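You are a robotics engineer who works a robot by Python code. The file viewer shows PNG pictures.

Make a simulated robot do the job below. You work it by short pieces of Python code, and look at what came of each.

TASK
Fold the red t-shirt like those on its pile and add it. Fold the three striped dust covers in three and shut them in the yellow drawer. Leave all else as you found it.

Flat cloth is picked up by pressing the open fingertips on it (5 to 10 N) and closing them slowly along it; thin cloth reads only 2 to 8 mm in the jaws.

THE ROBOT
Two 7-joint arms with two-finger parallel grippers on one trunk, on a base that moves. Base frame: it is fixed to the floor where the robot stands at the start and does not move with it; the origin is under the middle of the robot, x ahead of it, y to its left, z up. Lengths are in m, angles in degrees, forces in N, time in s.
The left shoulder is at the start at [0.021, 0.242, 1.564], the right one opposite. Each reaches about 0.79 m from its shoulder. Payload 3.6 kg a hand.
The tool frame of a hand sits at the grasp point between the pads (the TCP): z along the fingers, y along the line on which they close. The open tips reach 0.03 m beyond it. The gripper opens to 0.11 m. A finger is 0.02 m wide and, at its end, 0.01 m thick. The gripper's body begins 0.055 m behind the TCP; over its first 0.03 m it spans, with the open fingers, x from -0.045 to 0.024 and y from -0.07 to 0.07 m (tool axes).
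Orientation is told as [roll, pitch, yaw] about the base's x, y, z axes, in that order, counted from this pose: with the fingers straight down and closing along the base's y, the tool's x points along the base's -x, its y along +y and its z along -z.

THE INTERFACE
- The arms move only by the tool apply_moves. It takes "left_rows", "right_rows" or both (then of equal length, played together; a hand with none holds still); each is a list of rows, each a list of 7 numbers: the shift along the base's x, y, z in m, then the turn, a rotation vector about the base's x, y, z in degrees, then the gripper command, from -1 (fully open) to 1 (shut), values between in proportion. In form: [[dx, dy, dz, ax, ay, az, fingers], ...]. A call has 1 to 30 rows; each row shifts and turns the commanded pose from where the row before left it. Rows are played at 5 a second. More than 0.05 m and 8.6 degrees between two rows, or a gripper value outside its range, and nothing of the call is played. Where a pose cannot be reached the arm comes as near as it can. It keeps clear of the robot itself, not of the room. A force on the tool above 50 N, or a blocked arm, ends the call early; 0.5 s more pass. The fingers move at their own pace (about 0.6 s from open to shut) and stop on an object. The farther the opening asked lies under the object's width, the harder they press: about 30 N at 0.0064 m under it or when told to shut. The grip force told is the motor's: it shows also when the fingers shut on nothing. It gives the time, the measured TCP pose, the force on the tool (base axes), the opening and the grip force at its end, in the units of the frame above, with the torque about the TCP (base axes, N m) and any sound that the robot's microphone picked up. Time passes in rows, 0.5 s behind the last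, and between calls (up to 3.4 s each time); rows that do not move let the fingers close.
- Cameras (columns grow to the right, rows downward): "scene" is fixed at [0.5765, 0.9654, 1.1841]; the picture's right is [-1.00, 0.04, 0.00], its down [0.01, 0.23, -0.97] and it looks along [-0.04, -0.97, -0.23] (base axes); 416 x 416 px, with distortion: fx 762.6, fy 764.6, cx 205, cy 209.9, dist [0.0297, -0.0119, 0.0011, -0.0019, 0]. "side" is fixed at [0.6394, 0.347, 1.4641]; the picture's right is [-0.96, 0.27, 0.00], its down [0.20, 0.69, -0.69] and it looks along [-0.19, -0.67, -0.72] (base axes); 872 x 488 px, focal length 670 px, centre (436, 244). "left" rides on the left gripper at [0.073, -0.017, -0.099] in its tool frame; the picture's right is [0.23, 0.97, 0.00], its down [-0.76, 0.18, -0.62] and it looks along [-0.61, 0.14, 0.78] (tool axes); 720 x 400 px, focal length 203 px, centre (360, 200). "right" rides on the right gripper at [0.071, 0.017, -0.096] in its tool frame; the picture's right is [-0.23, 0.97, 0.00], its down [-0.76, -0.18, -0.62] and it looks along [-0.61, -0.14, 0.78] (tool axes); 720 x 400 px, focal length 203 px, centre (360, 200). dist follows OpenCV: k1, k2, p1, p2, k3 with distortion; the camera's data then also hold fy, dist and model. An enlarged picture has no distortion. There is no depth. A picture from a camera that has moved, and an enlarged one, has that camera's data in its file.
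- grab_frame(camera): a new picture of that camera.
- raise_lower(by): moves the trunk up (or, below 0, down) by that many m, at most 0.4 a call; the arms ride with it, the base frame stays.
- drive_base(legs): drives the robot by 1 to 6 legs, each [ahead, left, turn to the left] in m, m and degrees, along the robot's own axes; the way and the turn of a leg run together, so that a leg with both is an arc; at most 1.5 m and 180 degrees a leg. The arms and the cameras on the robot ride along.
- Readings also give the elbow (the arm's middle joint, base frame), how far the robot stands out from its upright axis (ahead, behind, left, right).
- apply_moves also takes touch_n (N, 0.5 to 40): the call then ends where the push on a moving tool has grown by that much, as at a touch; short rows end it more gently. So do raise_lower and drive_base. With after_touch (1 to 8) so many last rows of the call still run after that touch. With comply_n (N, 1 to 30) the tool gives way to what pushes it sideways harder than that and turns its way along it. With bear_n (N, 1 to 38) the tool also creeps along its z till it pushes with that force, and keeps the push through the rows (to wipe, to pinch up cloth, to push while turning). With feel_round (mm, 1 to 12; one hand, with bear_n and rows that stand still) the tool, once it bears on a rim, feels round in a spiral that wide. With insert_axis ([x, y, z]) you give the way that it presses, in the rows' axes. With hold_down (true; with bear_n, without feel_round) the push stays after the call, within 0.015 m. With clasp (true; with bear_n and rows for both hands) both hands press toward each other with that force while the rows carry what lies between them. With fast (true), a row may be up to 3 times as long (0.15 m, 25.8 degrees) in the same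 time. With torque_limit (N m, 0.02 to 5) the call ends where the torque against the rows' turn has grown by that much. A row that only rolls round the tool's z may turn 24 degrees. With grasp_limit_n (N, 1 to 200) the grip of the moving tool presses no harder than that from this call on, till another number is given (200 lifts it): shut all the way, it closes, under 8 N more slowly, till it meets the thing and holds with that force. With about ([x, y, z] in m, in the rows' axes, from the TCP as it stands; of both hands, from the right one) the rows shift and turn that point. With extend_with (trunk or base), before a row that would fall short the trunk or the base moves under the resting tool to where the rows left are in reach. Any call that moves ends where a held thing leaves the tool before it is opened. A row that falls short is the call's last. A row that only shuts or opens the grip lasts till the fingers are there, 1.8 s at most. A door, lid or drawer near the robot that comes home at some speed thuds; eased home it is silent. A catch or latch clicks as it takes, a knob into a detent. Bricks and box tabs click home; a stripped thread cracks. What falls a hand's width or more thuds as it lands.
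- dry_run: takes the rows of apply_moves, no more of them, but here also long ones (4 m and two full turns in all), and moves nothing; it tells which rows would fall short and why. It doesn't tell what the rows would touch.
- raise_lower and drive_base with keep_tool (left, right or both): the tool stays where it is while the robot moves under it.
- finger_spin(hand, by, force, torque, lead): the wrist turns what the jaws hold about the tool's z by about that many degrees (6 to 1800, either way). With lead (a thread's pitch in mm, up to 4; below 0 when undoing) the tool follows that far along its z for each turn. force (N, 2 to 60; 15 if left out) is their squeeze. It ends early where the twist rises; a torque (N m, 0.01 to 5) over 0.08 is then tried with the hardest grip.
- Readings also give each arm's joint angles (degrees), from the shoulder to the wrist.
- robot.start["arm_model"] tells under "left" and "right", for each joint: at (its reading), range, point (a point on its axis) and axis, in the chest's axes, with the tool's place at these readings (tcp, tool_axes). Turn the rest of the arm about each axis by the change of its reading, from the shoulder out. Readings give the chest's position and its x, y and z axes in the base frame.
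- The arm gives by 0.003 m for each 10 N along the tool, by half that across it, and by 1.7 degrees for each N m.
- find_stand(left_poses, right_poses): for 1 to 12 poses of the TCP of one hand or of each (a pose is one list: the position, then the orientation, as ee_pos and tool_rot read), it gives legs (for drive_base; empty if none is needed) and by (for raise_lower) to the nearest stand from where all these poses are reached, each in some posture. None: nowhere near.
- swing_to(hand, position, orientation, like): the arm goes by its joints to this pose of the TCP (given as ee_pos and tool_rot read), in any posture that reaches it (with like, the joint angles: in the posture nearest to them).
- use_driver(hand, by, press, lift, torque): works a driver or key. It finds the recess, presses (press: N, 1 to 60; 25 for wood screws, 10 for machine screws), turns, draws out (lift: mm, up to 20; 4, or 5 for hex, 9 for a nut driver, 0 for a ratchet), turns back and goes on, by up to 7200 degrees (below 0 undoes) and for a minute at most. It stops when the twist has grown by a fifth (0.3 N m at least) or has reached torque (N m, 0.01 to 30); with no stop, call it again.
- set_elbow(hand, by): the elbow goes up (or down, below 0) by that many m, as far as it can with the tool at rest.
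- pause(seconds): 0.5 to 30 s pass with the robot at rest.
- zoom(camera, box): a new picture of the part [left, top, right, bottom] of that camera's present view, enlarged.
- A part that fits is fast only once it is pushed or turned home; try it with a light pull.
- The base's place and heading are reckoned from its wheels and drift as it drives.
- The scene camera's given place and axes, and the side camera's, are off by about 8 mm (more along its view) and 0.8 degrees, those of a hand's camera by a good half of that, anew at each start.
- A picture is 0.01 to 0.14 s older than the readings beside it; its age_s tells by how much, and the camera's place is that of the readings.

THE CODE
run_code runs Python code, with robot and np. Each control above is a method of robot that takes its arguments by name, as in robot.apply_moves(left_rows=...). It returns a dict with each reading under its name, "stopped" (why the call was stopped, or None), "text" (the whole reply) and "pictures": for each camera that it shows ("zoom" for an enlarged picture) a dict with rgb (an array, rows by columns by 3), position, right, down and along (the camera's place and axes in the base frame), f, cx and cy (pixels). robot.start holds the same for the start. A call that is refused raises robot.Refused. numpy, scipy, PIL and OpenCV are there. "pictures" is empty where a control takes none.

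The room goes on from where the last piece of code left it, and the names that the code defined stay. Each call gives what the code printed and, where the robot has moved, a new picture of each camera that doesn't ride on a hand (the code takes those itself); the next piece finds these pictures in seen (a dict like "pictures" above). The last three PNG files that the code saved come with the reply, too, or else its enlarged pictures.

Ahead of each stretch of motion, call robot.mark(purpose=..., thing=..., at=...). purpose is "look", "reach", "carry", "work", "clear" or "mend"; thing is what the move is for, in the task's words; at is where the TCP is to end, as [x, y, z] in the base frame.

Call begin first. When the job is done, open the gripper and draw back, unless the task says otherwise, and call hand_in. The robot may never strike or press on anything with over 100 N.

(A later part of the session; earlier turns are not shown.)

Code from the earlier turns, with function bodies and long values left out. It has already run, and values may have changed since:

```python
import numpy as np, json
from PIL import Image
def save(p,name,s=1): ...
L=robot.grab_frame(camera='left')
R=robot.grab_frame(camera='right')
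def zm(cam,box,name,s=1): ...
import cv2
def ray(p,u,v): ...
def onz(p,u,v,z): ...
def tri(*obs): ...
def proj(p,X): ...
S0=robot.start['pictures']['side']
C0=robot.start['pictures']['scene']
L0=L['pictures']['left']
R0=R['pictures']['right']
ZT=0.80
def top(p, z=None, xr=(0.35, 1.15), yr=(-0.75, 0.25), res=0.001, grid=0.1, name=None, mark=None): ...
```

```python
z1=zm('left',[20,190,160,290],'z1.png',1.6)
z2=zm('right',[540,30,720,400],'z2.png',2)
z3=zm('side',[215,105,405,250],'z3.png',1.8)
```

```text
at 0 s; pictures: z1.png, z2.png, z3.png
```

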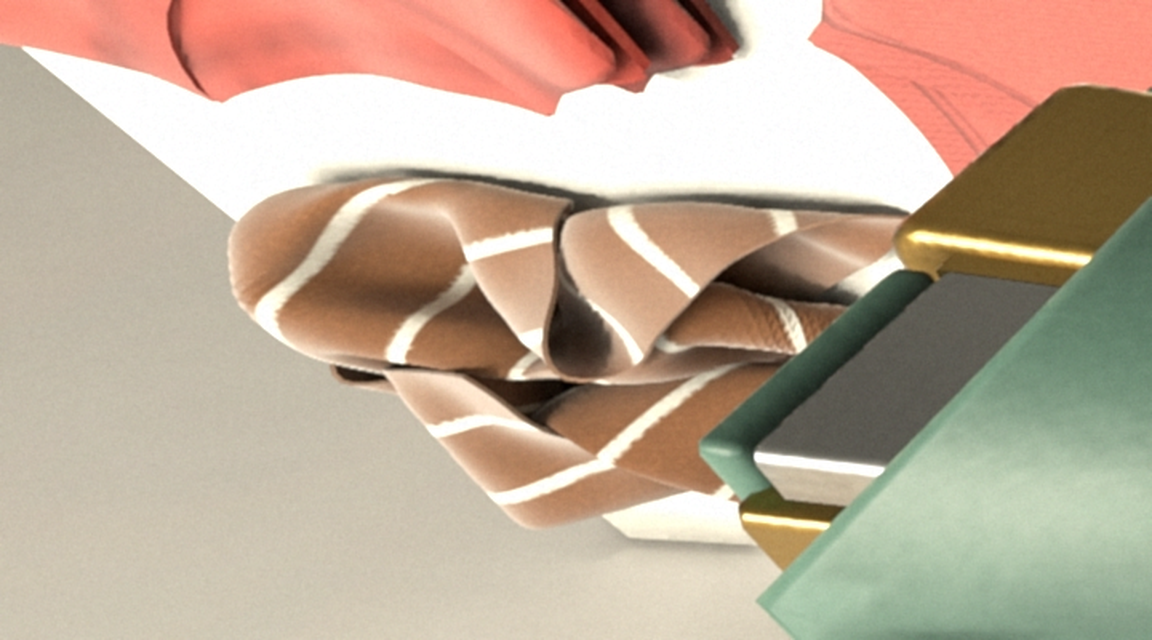

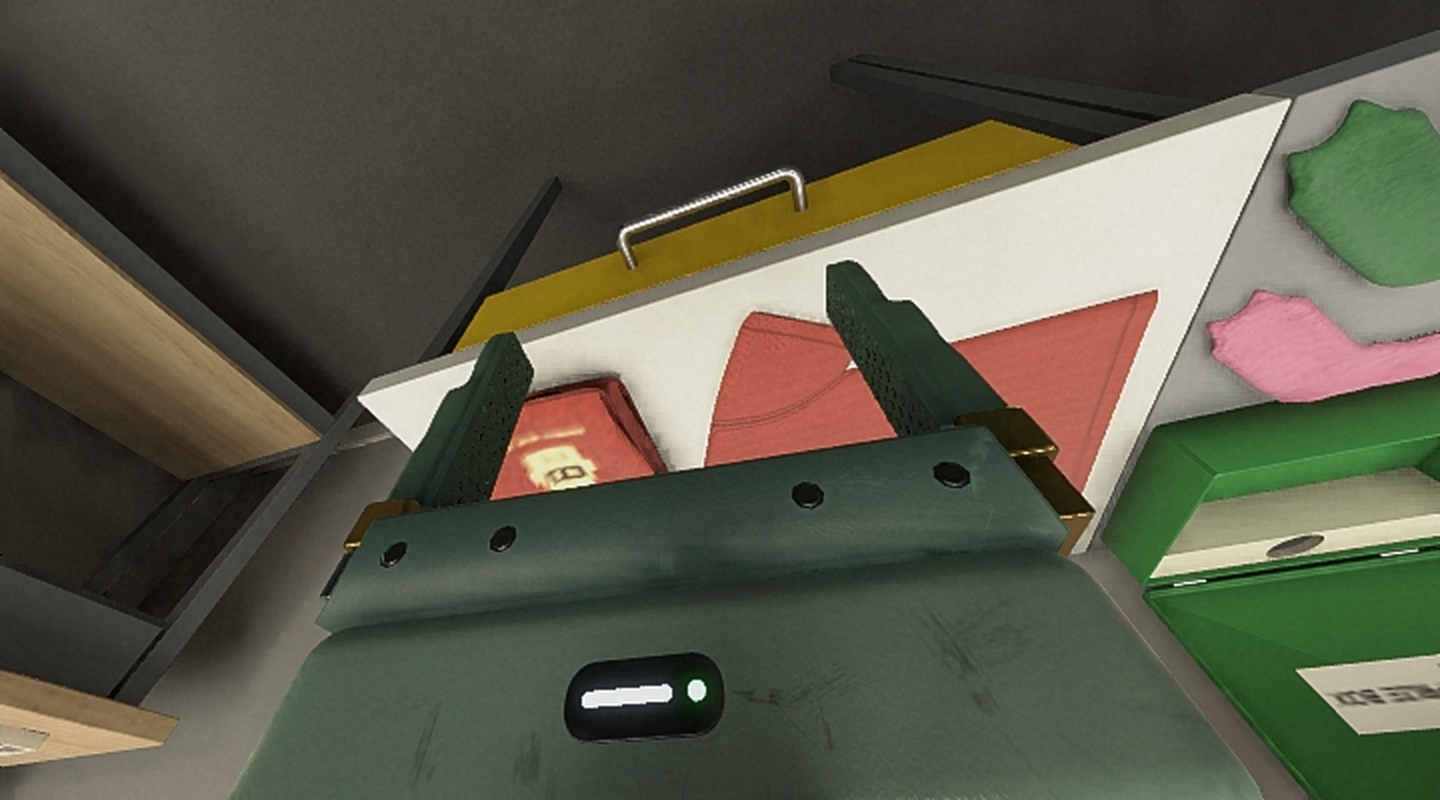

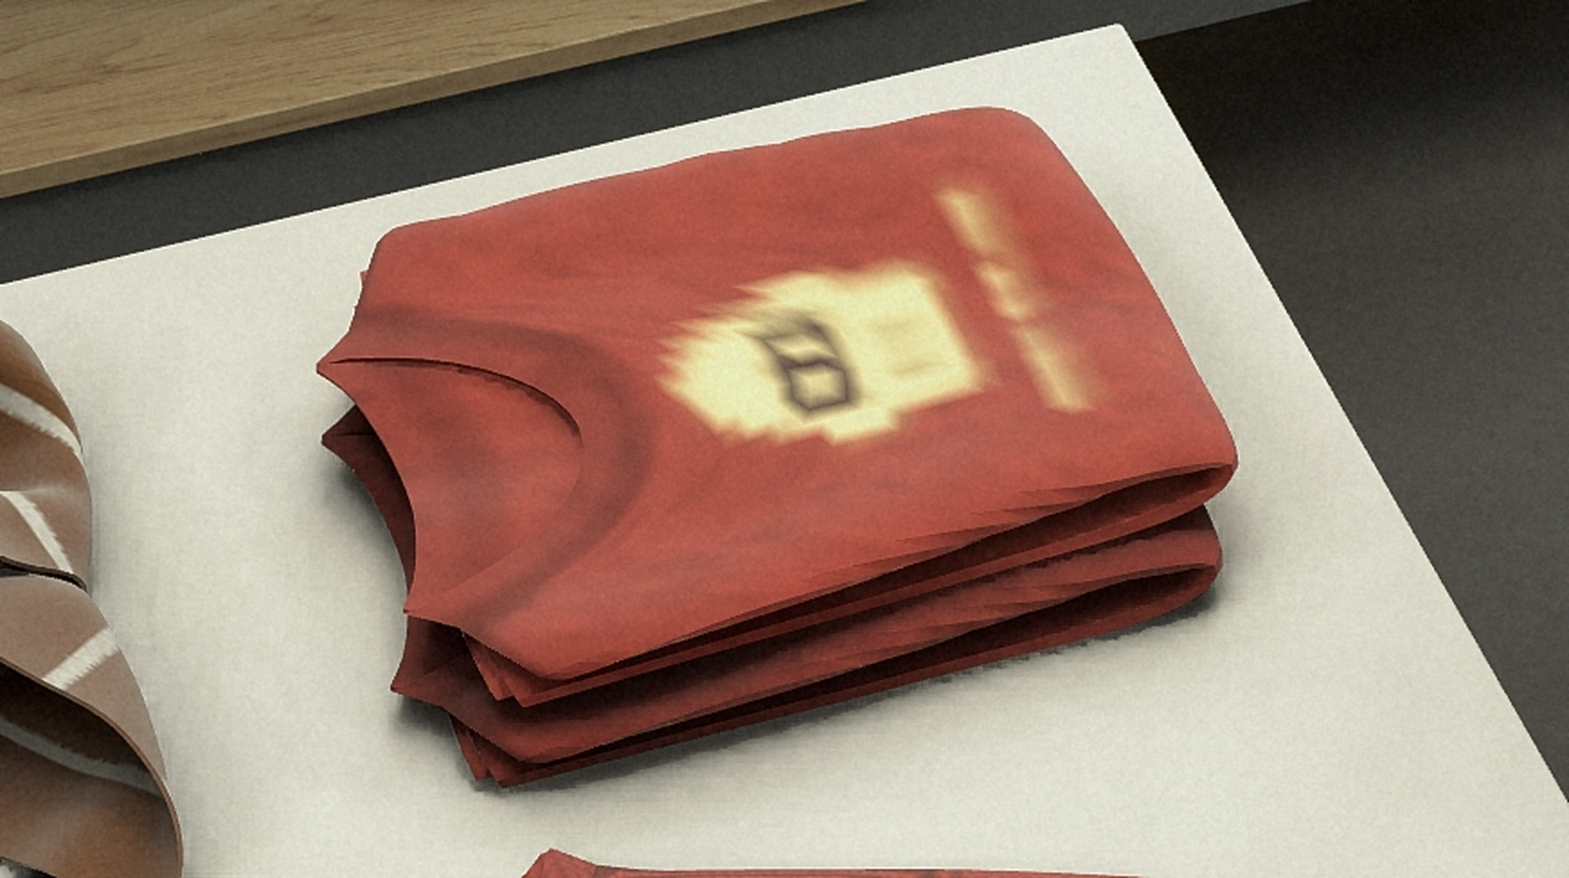

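```python
np.set_printoptions(precision=4,suppress=True,linewidth=160)
for name,poses in {
 'far':([[0.84,0.07,0.83,0,0,0]],[[0.86,-0.25,0.83,0,0,0]]),
 'farsleeve':([[0.84,0.07,0.83,0,0,0]],[[0.93,-0.17,0.83,0,0,0]]),
 'near':([[0.56,0.05,0.83,0,0,0]],[[0.58,-0.27,0.83,0,0,0]]),
 'both':([[0.56,0.05,0.83,0,0,0],[0.84,0.07,0.83,0,0,0]],[[0.58,-0.27,0.83,0,0,0],[0.86,-0.25,0.83,0,0,0]]),
 'fartilt':([[0.84,0.07,0.83,0,-30,0]],[[0.86,-0.25,0.83,0,-30,0]]),
}.items():
    try:
        r=robot.find_stand(left_poses=poses[0],right_poses=poses[1]);print(name,r if r is None else r.get('text'))
    except Exception as e: print(name,e)
r=robot.dry_run(left_rows=[[0.17,-0.06,-0.21,0,0,0,0],[0.1,0,0,0,0,0,0],[0.1,0,0,0,0,0,0],[0.1,0,0,0,0,0,0]]);print(r)
print([m for m in dir(robot) if not m.startswith('_')])
```

```text
far legs: [[0.225, -0.15, 0.0]]
by: -0.5
farsleeve legs: [[0.225, -0.15, 0.0], [0.0, 0.0, 15.0]]
by: -0.5
near legs: []
by: -0.5
both legs: [[0.15, -0.075, 0.0]]
by: -0.6
fartilt legs: [[0.15, 0.0, 0.0]]
by: -0.6
{'stopped': None, 'text': 'left hand would fall short: row 1, 2, 3, 4 (row 1: the arm is stretched; short by 0.19 m and 0.0 degrees; no clear posture reaches the last pose from here; it does with the base 0.45 m ahead and 0.0 to the left and the trunk moved by -0.3; with extend_with the robot looks for a place from which the rows are in reach)', 'left hand would fall short': 'row 1, 2, 3, 4 (row 1: the arm is stretched; short by 0.19 m and 0.0 degrees; no clear posture reaches the last pose from here; it does with the base 0.45 m ahead and 0.0 to the left and the trunk moved by -0.3; with extend_with the robot looks for a place from which the rows are in reach)', 'pictures': {}}
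['Refused', 'start']
at 0 s; pictures: scene, side
```

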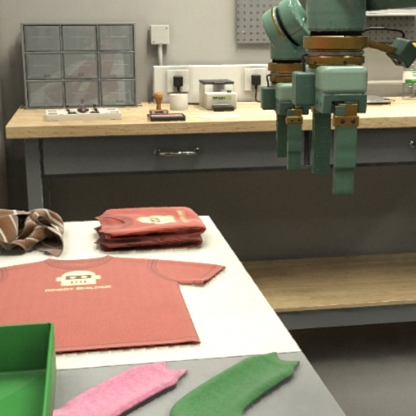

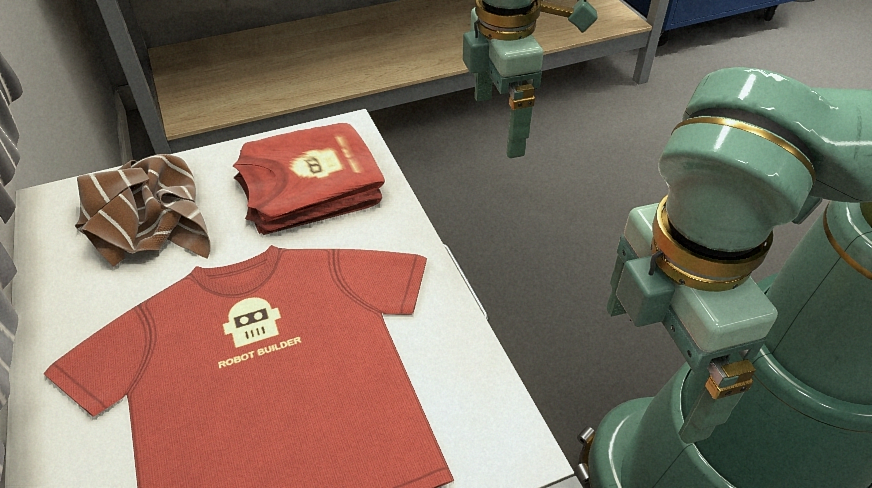

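```python
z1=zm('side',[170,230,310,310],'z1.png',1.5)
z2=zm('scene',[140,250,235,355],'z2.png',2)
z3=zm('side',[30,330,170,430],'z3.png',1.5)
```

```text
at 0 s; pictures: z1.png, z2.png, z3.png
```

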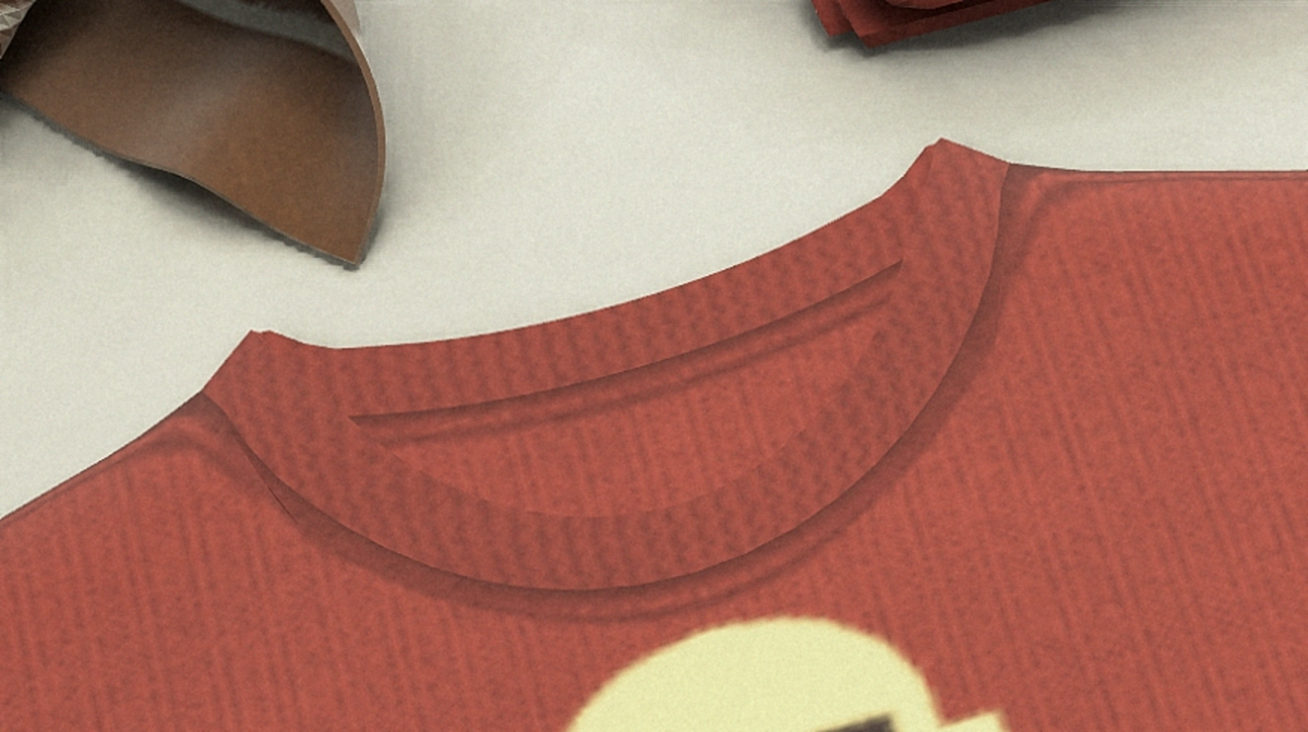

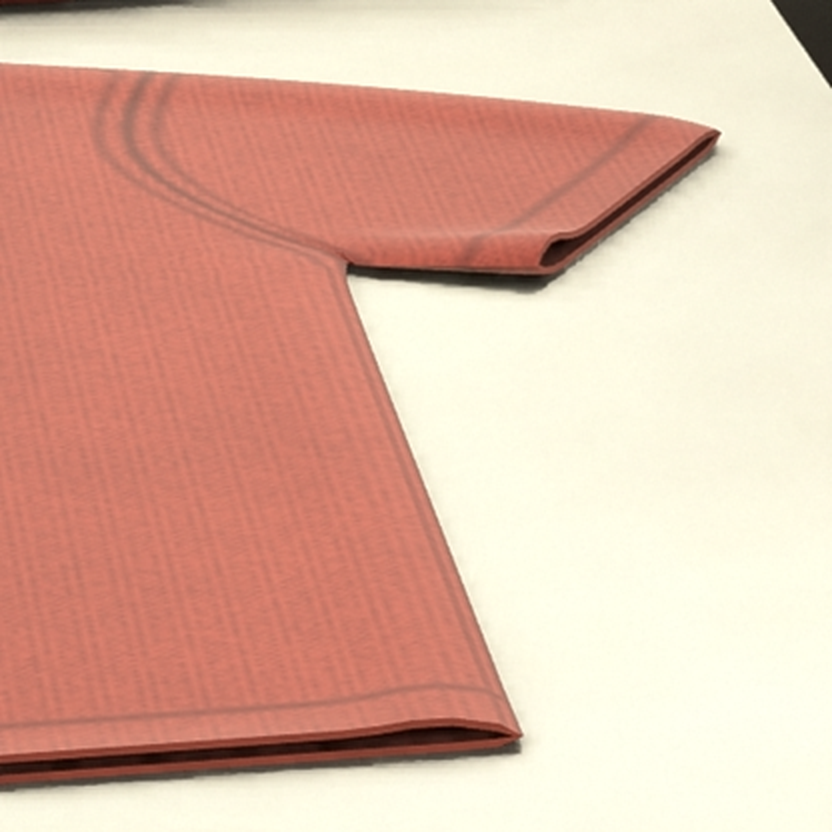

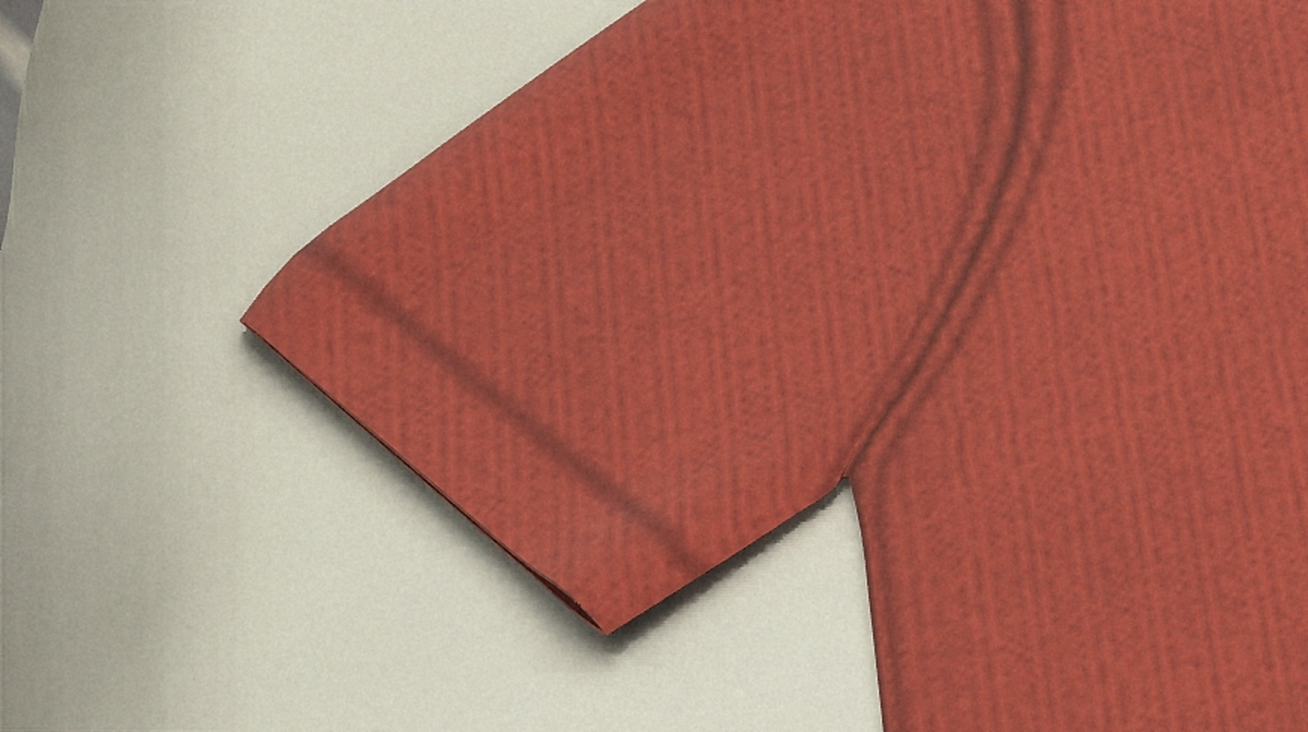

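```python
zp=zm('side',[215,105,405,250],'z1.png')
zc=zm('scene',[85,170,215,300],'z2.png',2)
# pile: collar tips (far one, near one) and fold corner
print('collar tip right',tri((zp,177,204),(zc,(286/3-85)*3.2,(655/3-170)*3.2)))
print('collar tip left',tri((zp,225,339),(zc,(283/3-85)*3.2,(686/3-170)*3.2)))
print('fold corner',tri((zp,687,258),(zc,(616/3-85)*3.2,(686/3-170)*3.2)))
print('box top corner',tri((C0,158/3,969/3),(R0,1232/2,497/2)))
print('box bottom corner',onz(R0,1180/2,456/2,ZT),onz(R0,1128/2,560/2,ZT))
print('box top back',tri((C0,158/3,969/3),(R0,1168/2,603/2)))
top(C0,name='t1.png',yr=(-0.7,0.3))
```

```text
collar tip right (array([ 0.7248, -0.4746,  0.8276]), [0.0067, 0.0067])
collar tip left (array([ 0.7138, -0.373 ,  0.8338]), [0.0092, 0.0092])
fold corner (array([ 0.5173, -0.3716,  0.8328]), [0.0057, 0.0057])
box top corner (array([0.7213, 0.126 , 0.8536]), [0.0021, 0.0021])
box bottom corner [0.7269 0.1278 0.8   ] [0.9405 0.1517 0.8   ]
box top back (array([0.754 , 0.0604, 0.8746]), [0.0519, 0.0519])
at 0 s; pictures: z1.png, z2.png, t1.png
```

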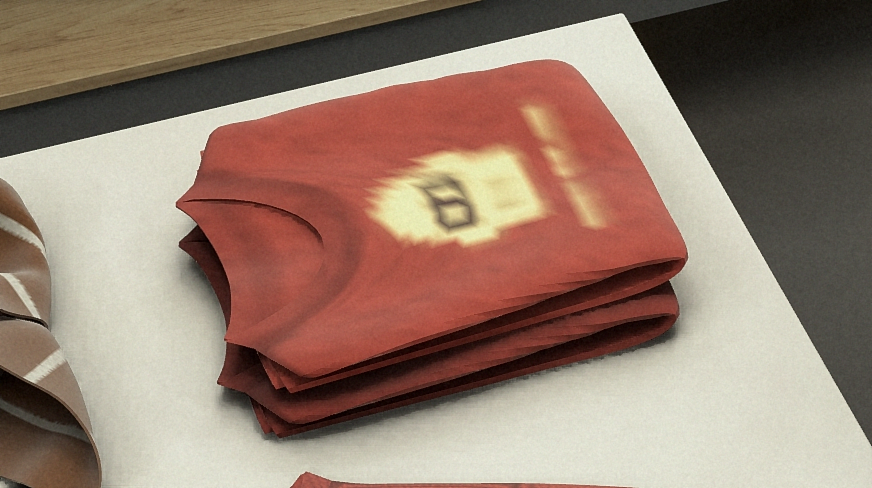

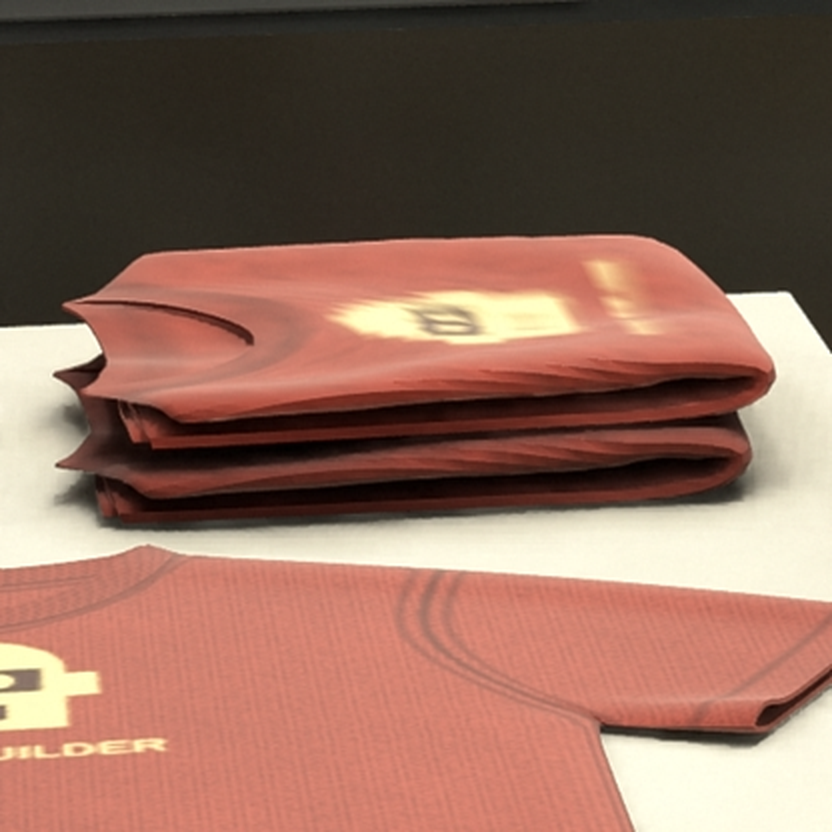

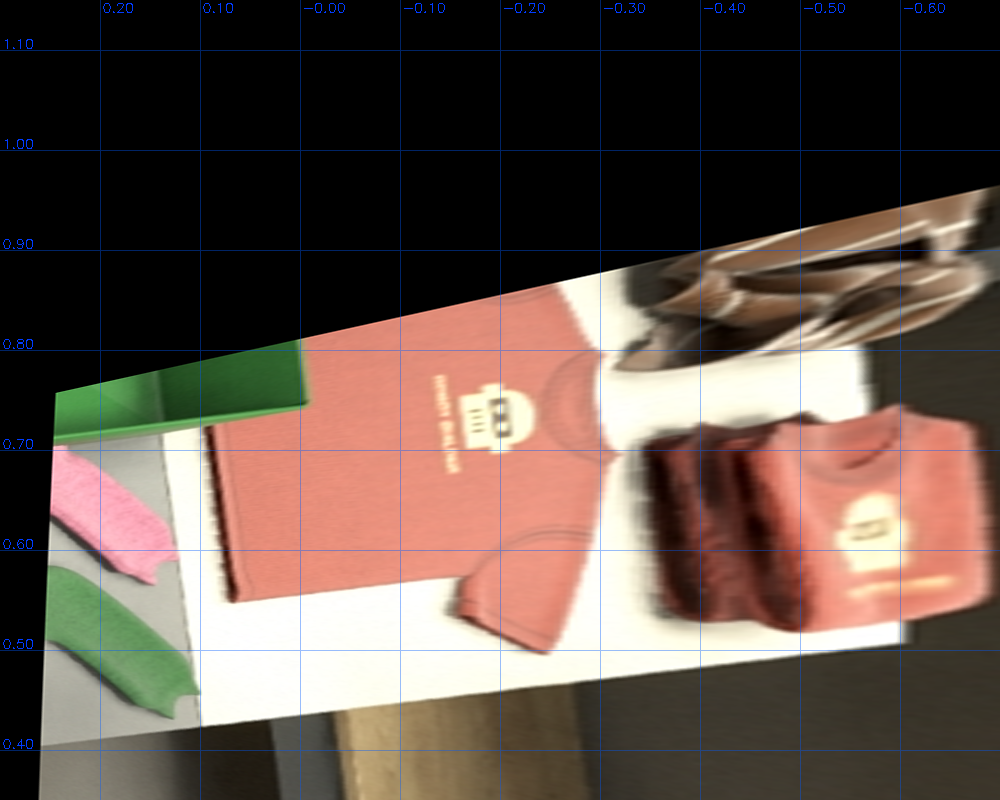

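```python
def show(r,keys=('stopped','time','left_ee_pos','left_tool_rot','left_force','left_finger_gap','left_finger_force','left_joint angles','left_elbow','right_ee_pos','right_tool_rot','right_force','right_finger_gap','right_finger_force','right_joint angles','right_elbow','trunk travel left (down, up)','robot x, y, heading','stands out','chest position','chest axes')):
    print(r['text'])
robot.mark(purpose='reach',thing='red t-shirt',at=[0.78,0.06,0.83])
st=robot.raise_lower(by=-0.4,keep_tool='both');show(st)
```

```text
time: 1.0
left_ee_pos: [0.3935, 0.1112, 1.0401]
left_tool_rot: [-0.3, 0.3, -0.1]
left_force: [-0.1, -0.1, 0.1]
left_ft_torque: [0.02, 0.0, 0.0]
left_finger_gap: 0.11
left_finger_force: 0.2
left_joint angles: [13.2, -7.6, -14.6, 74.0, 31.0, -107.8, 50.3]
left_elbow: [0.1181, 0.193, 1.266]
left hand out of reach, approached as far as the arm can: row 1
right_ee_pos: [0.3868, -0.2796, 0.9971]
right_tool_rot: [-0.1, -0.2, -0.4]
right_force: [-0.1, 0.0, -0.1]
right_ft_torque: [0.0, -0.01, -0.01]
right_finger_gap: 0.11
right_finger_force: 0.0
right_joint angles: [46.7, 38.0, -93.9, 70.8, 78.6, -60.1, 60.5]
right_elbow: [0.2109, -0.4111, 1.3771]
trunk travel left (down, up): [-0.673, 0.09]
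robot x, y, heading: [-0.0018, 0.0019, -0.0]
stands out: [0.46, 0.28, 0.3, 0.48]
chest position: [0.0012, -0.0001, 1.56]
chest axes: [[1.0, 0.0, -0.0023], [0.0, 1.0, 0.0001], [0.0023, -0.0001, 1.0]]
at 1 s; pictures: scene, side
```

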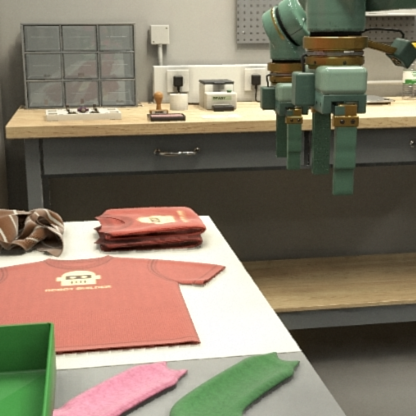

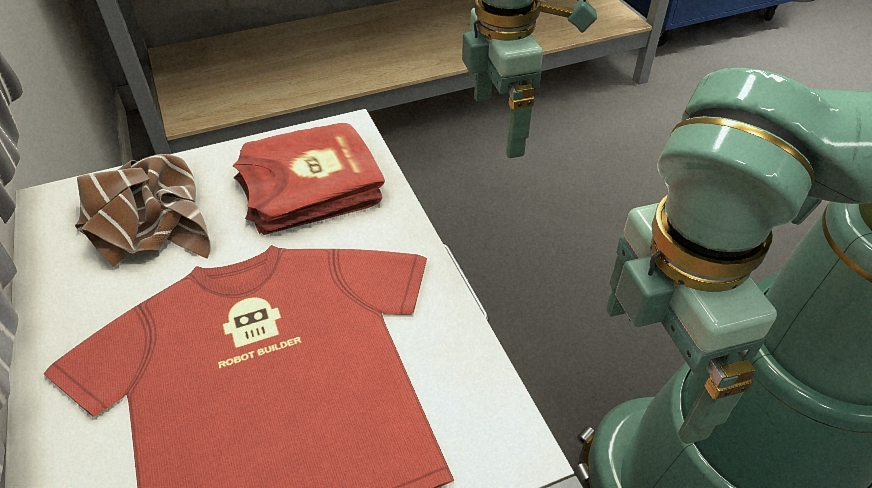

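```python
from scipy.spatial.transform import Rotation as Rot
from scipy.optimize import least_squares
AM=robot.start['arm_model']
R_DOWN=np.diag([-1.,1,-1])
def Rof(rpy): return Rot.from_euler('xyz',rpy,degrees=True).as_matrix()@R_DOWN
def rpy_of(R): return Rot.from_matrix(R@R_DOWN.T).as_euler('xyz',degrees=True)
def rodr(a,t):
    K=np.array([[0,-a[2],a[1]],[a[2],0,-a[0]],[-a[1],a[0],0]]);return np.eye(3)+np.sin(t)*K+(1-np.cos(t))*K@K
_M={h:dict(at=np.array(AM[h]['at']),pt=np.array(AM[h]['point']),ax=np.array([np.array(a)/np.linalg.norm(a) for a in AM[h]['axis']]),tcp=np.array(AM[h]['tcp']),Rt=np.array(AM[h]['tool_axes']).T,rng=np.array(AM[h]['range'])) for h in('left','right')}
def fk(h,q,full=False):
    m=_M[h];R=np.eye(3);t=np.zeros(3);pts=[];axs=[]
    for i in range(7):
        pts.append(R@m['pt'][i]+t);axs.append(R@m['ax'][i])
        Ri=rodr(m['ax'][i],np.radians(q[i]-m['at'][i]));ti=m['pt'][i]-Ri@m['pt'][i]
        t=R@ti+t;R=R@Ri
    if full: return R@m['tcp']+t,R@m['Rt'],np.array(pts),np.array(axs)
    return R@m['tcp']+t,R@m['Rt']
def chest(st): return np.array(st['chest position']),np.array(st['chest axes']).T
cp,cR=chest(st)
for h in('left','right'):
    p,Rr,pts,axs=fk(h,st[h+'_joint angles'],True);print(cp+cR@p,rpy_of(cR@Rr),st[h+'_ee_pos'],cp+cR@pts[3],st[h+'_elbow'])
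    print(fk(h,[0,0,0,0,0,0,0],True))
for by in [0.1,0.2,0.3]:
    print(robot.dry_run(left_rows=[[0,0,by,0,0,0,-1]],right_rows=[[0,0,by,0,0,0,-1]])['text'])
print(robot.dry_run(left_rows=[[0.1,0.05,0.2,0,-30,0,-1]],right_rows=[[0.1,0,0.25,0,-30,0,-1]])['text'])
```

```text
[0.3923 0.1107 1.0402] [-0.3637  0.3043 -0.2   ] [0.3935, 0.1112, 1.0401] [0.118  0.1933 1.2663] [0.1181, 0.193, 1.266]
(array([ 0.0197,  0.2418, -0.7897]), array([[-1.    , -0.0001,  0.0004],
       [-0.0001,  1.    , -0.0001],
       [-0.0003, -0.0001, -1.    ]]), array([[ 0.0195,  0.1739,  0.0002],
       [ 0.0195,  0.2419,  0.0002],
       [ 0.0195,  0.2419, -0.0934],
       [ 0.0488,  0.2419, -0.3118],
       [ 0.0196,  0.2419, -0.4039],
       [ 0.0197,  0.2418, -0.5997],
       [ 0.0197,  0.2418, -0.6547]]), array([[ 0.    , -1.    ,  0.0001],
       [ 1.    , -0.    ,  0.0003],
       [-0.0003,  0.    ,  1.    ],
       [ 0.    , -1.    ,  0.    ],
       [-0.0003,  0.0001,  1.    ],
       [-0.0001, -0.8659,  0.5002],
       [-0.0004,  0.0001,  1.    ]]))
[ 0.3866 -0.2805  0.9975] [-0.2138 -0.2576 -0.4141] [0.3868, -0.2796, 0.9971] [ 0.2109 -0.4108  1.3775] [0.2109, -0.4111, 1.3771]
(array([ 0.0196, -0.2416, -0.7898]), array([[-1.    , -0.0001,  0.0003],
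       [-0.0001,  1.    , -0.0002],
       [-0.0003, -0.0001, -1.    ]]), array([[ 0.0195, -0.1735,  0.0003],
       [ 0.0195, -0.2415,  0.0003],
       [ 0.0195, -0.2415, -0.0933],
       [ 0.0486, -0.2415, -0.3117],
       [ 0.0195, -0.2415, -0.4039],
       [ 0.0195, -0.2415, -0.5998],
       [ 0.0196, -0.2415, -0.6548]]), array([[ 0.    , -1.    ,  0.0001],
       [-1.    , -0.    , -0.0004],
       [ 0.0003, -0.0001, -1.    ],
       [ 0.0001, -1.    ,  0.0001],
       [ 0.0004, -0.0001, -1.    ],
       [ 0.0002, -0.866 , -0.5001],
       [ 0.0003, -0.0002, -1.    ]]))
every row is in reach
every row is in reach
every row is in reach
every row is in reach
at 1 s; pictures: scene, side
```

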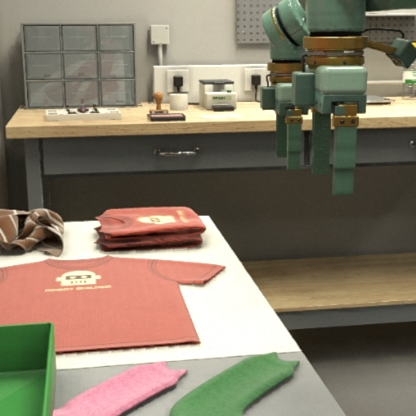

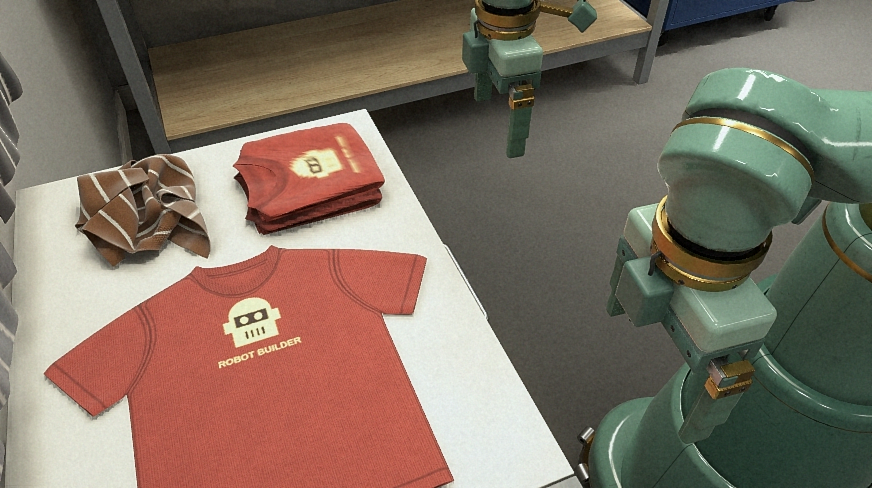

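```python
def brief(r):
    s='t=%s stopped=%s\n'%(r.get('time'),r.get('stopped'))
    for h in('left','right'):
        s+=' %s pos=%s rot=%s F=%s gap=%s gf=%s q=%s elbow=%s\n'%(h[0].upper(),r.get(h+'_ee_pos'),r.get(h+'_tool_rot'),r.get(h+'_force'),r.get(h+'_finger_gap'),r.get(h+'_finger_force'),r.get(h+'_joint angles'),r.get(h+'_elbow'))
    s+=' base=%s chest=%s cx=%s trunk=%s out=%s'%(r.get('robot x, y, heading'),r.get('chest position'),r.get('chest axes',[None])[0],r.get('trunk travel left (down, up)'),r.get('stands out'))
    known=('time','left_ee','left_tool','left_force','left_ft','left_finger','left_joint','left_elbow','right_ee','right_tool','right_force','right_ft','right_finger','right_joint','right_elbow','trunk travel','robot x','stands out','chest ')
    for l in r['text'].split('\n'):
        if not l.startswith(known): s+='\n  !! '+l
    print(s)
st=robot.set_elbow(hand='left',by=0.13);brief(st)
st=robot.raise_lower(by=-0.36,keep_tool='both');brief(st)
```

```text
t=3.2 stopped=None
 L pos=[0.3934, 0.1109, 1.0402] rot=[-0.3, 0.0, 0.0] F=[-0.2, 0.2, 0.5] gap=0.11 gf=0.1 q=[57.3, 20.0, -104.5, 74.5, 82.3, -69.3, 85.2] elbow=[0.2712, 0.322, 1.3891]
 R pos=[0.3869, -0.2796, 0.9967] rot=[-0.1, -0.2, -0.4] F=[0.1, 0.0, -0.1] gap=0.11 gf=0.0 q=[46.7, 38.0, -93.9, 71.0, 78.6, -60.2, 60.6] elbow=[0.2109, -0.4111, 1.3771]
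 base=[-0.0018, 0.0019, -0.0] chest=[0.0017, -0.0004, 1.5595] cx=[1.0, 0.0001, -0.0026] trunk=[-0.673, 0.09] out=[0.45, 0.28, 0.4, 0.48]
t=9.0 stopped=None
 L pos=[0.3929, 0.1114, 1.0409] rot=[-0.2, 0.2, -0.1] F=[-0.1, 0.2, 0.1] gap=0.11 gf=0.1 q=[109.3, 34.6, -96.6, 120.0, 130.5, -102.8, 116.4] elbow=[0.3371, 0.3949, 1.2509]
 R pos=[0.3861, -0.2795, 0.9979] rot=[-0.2, -0.4, -0.4] F=[0.1, 0.2, 0.0] gap=0.11 gf=0.0 q=[92.0, 66.5, -85.7, 127.4, 122.9, -110.3, 96.9] elbow=[0.2188, -0.5161, 1.186]
 base=[-0.0018, 0.0019, -0.0] chest=[0.0486, -0.0001, 1.2016] cx=[0.9909, 0.0, -0.1346] trunk=[-0.313, 0.45] out=[0.45, 0.28, 0.46, 0.58]
at 9 s; pictures: scene, side
```

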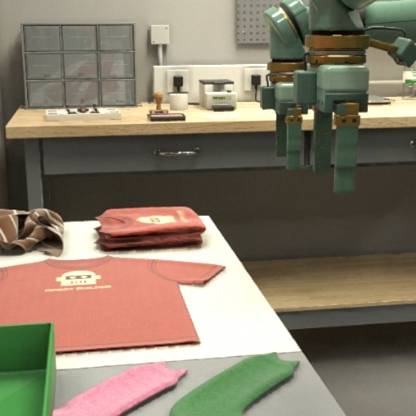

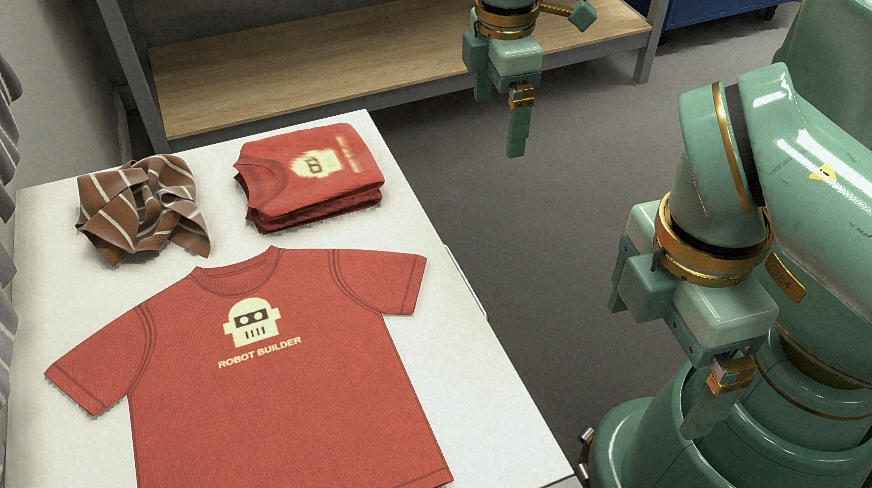

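```python
S1=seen['side']
z1=zm('side',[560,250,872,488],'z1.png',1.5)
def dist_axis(p,u,v):
    o,d=ray(p,u,v);t=-(o[:2]@d[:2])/(d[:2]@d[:2]);X=o+t*d;return X,np.linalg.norm(X[:2])
for uv in [(590,465),(600,425),(625,460),(645,425),(668,383),(680,368),(755,335),(775,320)]:
    print(uv,dist_axis(S1,*uv))
for uv in [(700,300),(783,215),(830,205)]: print(uv,dist_axis(S0,*uv))
L1=robot.grab_frame(camera='left')['pictures']['left'];R1=robot.grab_frame(camera='right')['pictures']['right']
# drawer handle
print(tri((R0,688/2,276/2),(L0,186/2,89/2),(S0,445,245)))
print(tri((R0,842/2,218/2),(L0,385/2,112/2),(S0,487,316)))
print('drawer front low corner',tri((R0,1025/2,172/2),(L0,615/2,178/2)))
```

```text
(590, 465) (array([ 0.1721, -0.159 ,  0.1759]), np.float64(0.23427091427261193))
(600, 425) (array([ 0.1796, -0.1622,  0.3369]), np.float64(0.24195161451694958))
(625, 460) (array([ 0.1198, -0.1304,  0.2252]), np.float64(0.17701851215395775))
(645, 425) (array([ 0.1139, -0.1264,  0.3671]), np.float64(0.17019265105098258))
(668, 383) (array([ 0.1093, -0.1232,  0.5096]), np.float64(0.16470892699085674))
(680, 368) (array([ 0.1037, -0.1191,  0.5574]), np.float64(0.15791327596364005))
(755, 335) (array([ 0.0509, -0.0716,  0.689 ]), np.float64(0.08782250444619887))
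(775, 320) (array([ 0.0429, -0.0625,  0.7325]), np.float64(0.07580975773859198))
(700, 300) (array([ 0.1157, -0.1276,  0.7228]), np.float64(0.1722614106946481))
(783, 215) (array([ 0.0791, -0.0993,  0.906 ]), np.float64(0.12695433105988066))
(830, 205) (array([ 0.0511, -0.0718,  0.9399]), np.float64(0.08811054666780936))
(array([ 0.4344, -0.3235,  0.7328]), [0.0125, 0.0129, 0.0024])
(array([ 0.4172, -0.1822,  0.723 ]), [0.0153, 0.014, 0.0018])
drawer front low corner (array([0.4385, 0.0008, 0.6559]), [0.0141, 0.0141])
at 9 s; pictures: z1.png
```

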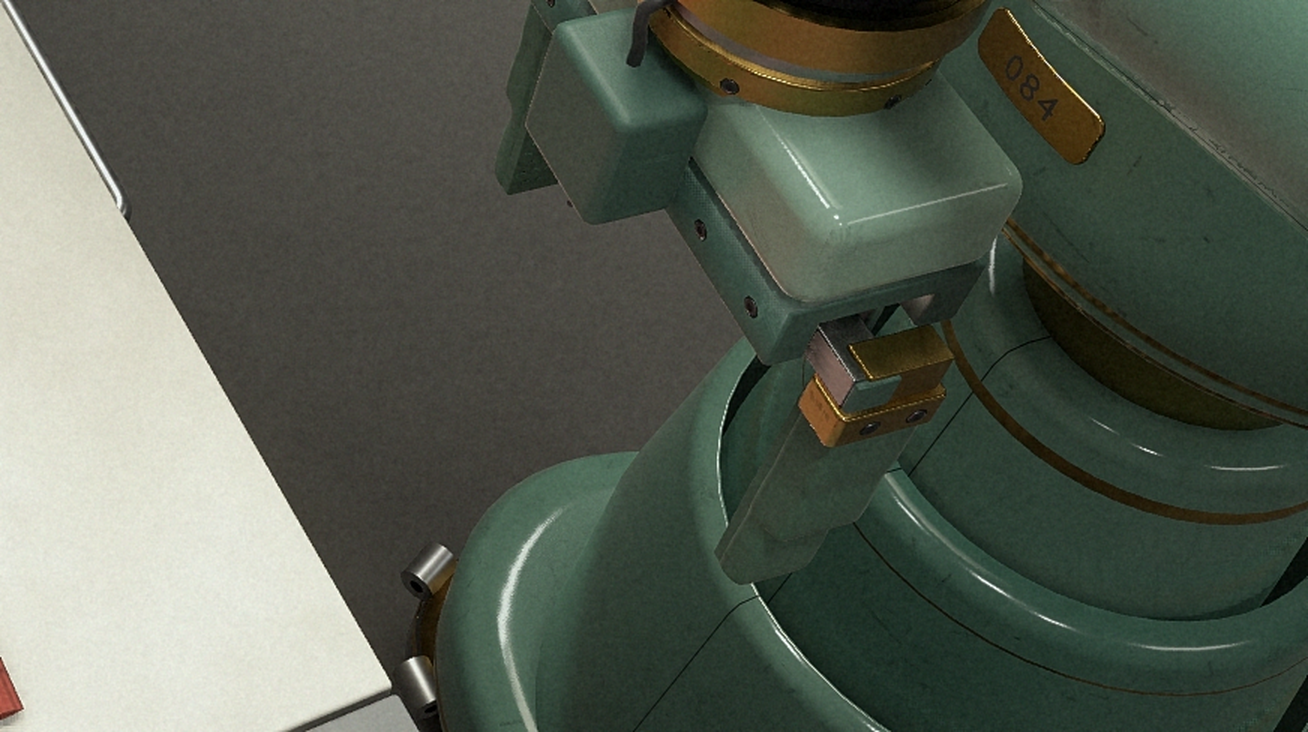

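```python
robot.mark(purpose='reach',thing='red t-shirt',at=[0.59,-0.04,1.04])
st=robot.drive_base(legs=[[0.2054,-0.2024,6.2]]);brief(st)
L2=robot.grab_frame(camera='left')['pictures']['left'];R2=robot.grab_frame(camera='right')['pictures']['right']
save(L2,'l.png',2);save(R2,'r.png',2)
```

```text
t=11.9 stopped=None
 L pos=[0.5995, -0.0438, 1.04] rot=[-0.1, 0.3, 6.1] F=[0.1, -0.3, 0.0] gap=0.11 gf=0.0 q=[109.2, 34.6, -96.6, 119.9, 130.4, -102.8, 116.4] elbow=[0.5121, 0.233, 1.25]
 R pos=[0.635, -0.4329, 0.9967] rot=[-0.1, -0.2, 5.8] F=[0.1, -0.2, -0.1] gap=0.11 gf=0.2 q=[92.0, 66.5, -85.7, 127.3, 122.9, -110.3, 96.9] elbow=[0.4929, -0.6859, 1.1859]
 base=[0.2203, -0.1997, 6.3] chest=[0.2694, -0.1916, 1.2013] cx=[0.9849, 0.1072, -0.1358] trunk=[-0.315, 0.448] out=[0.45, 0.31, 0.46, 0.58]
at 12 s; pictures: scene, side, l.png, r.png
```

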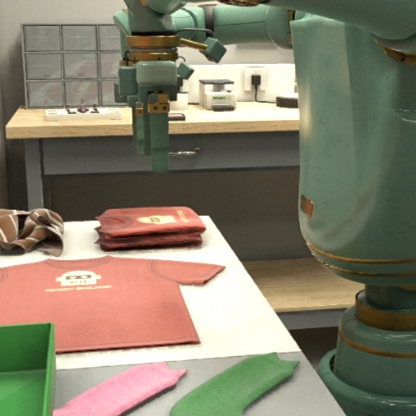

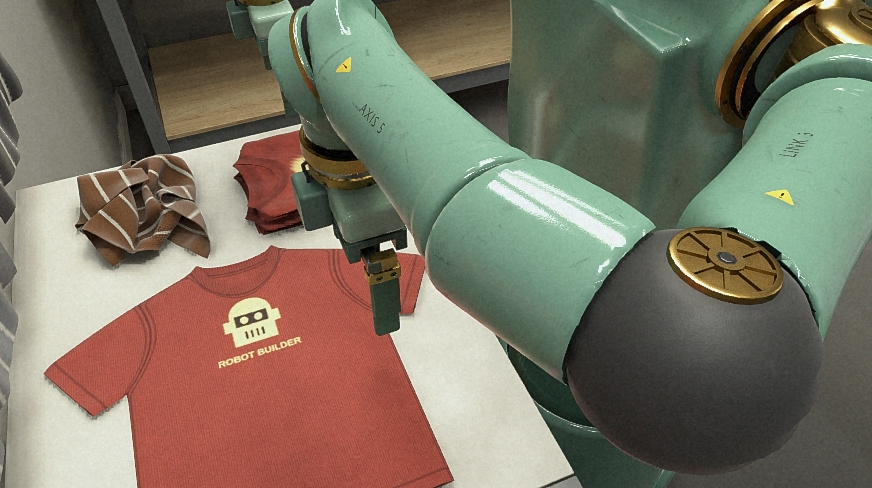

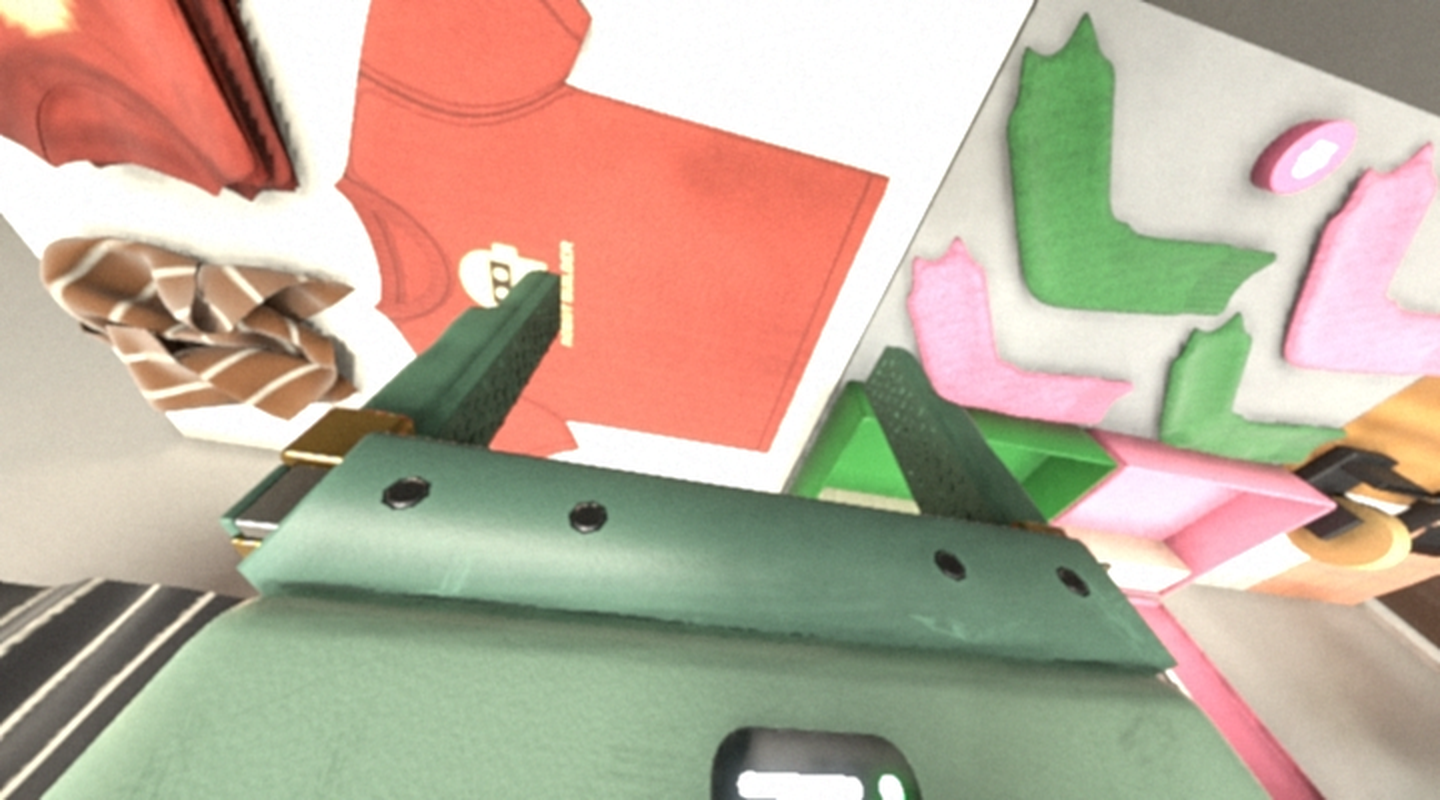

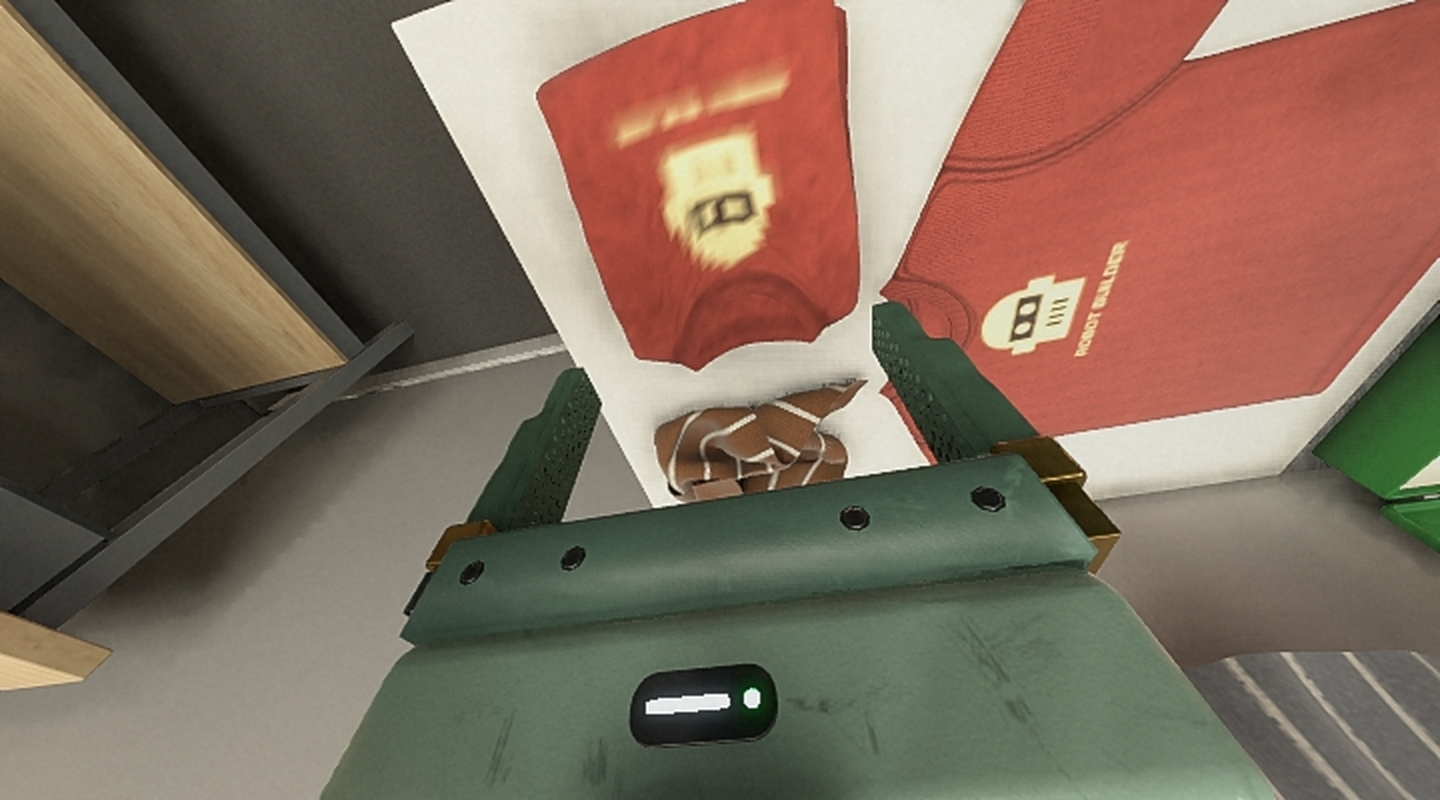

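```python
z1=zm('side',[0,0,120,488],'z1.png',1.5)
z2=zm('right',[570,280,720,400],'z2.png',1.5)
z3=zm('left',[0,260,160,400],'z3.png',1.5)
```

```text
at 12 s; pictures: z1.png, z2.png, z3.png
```

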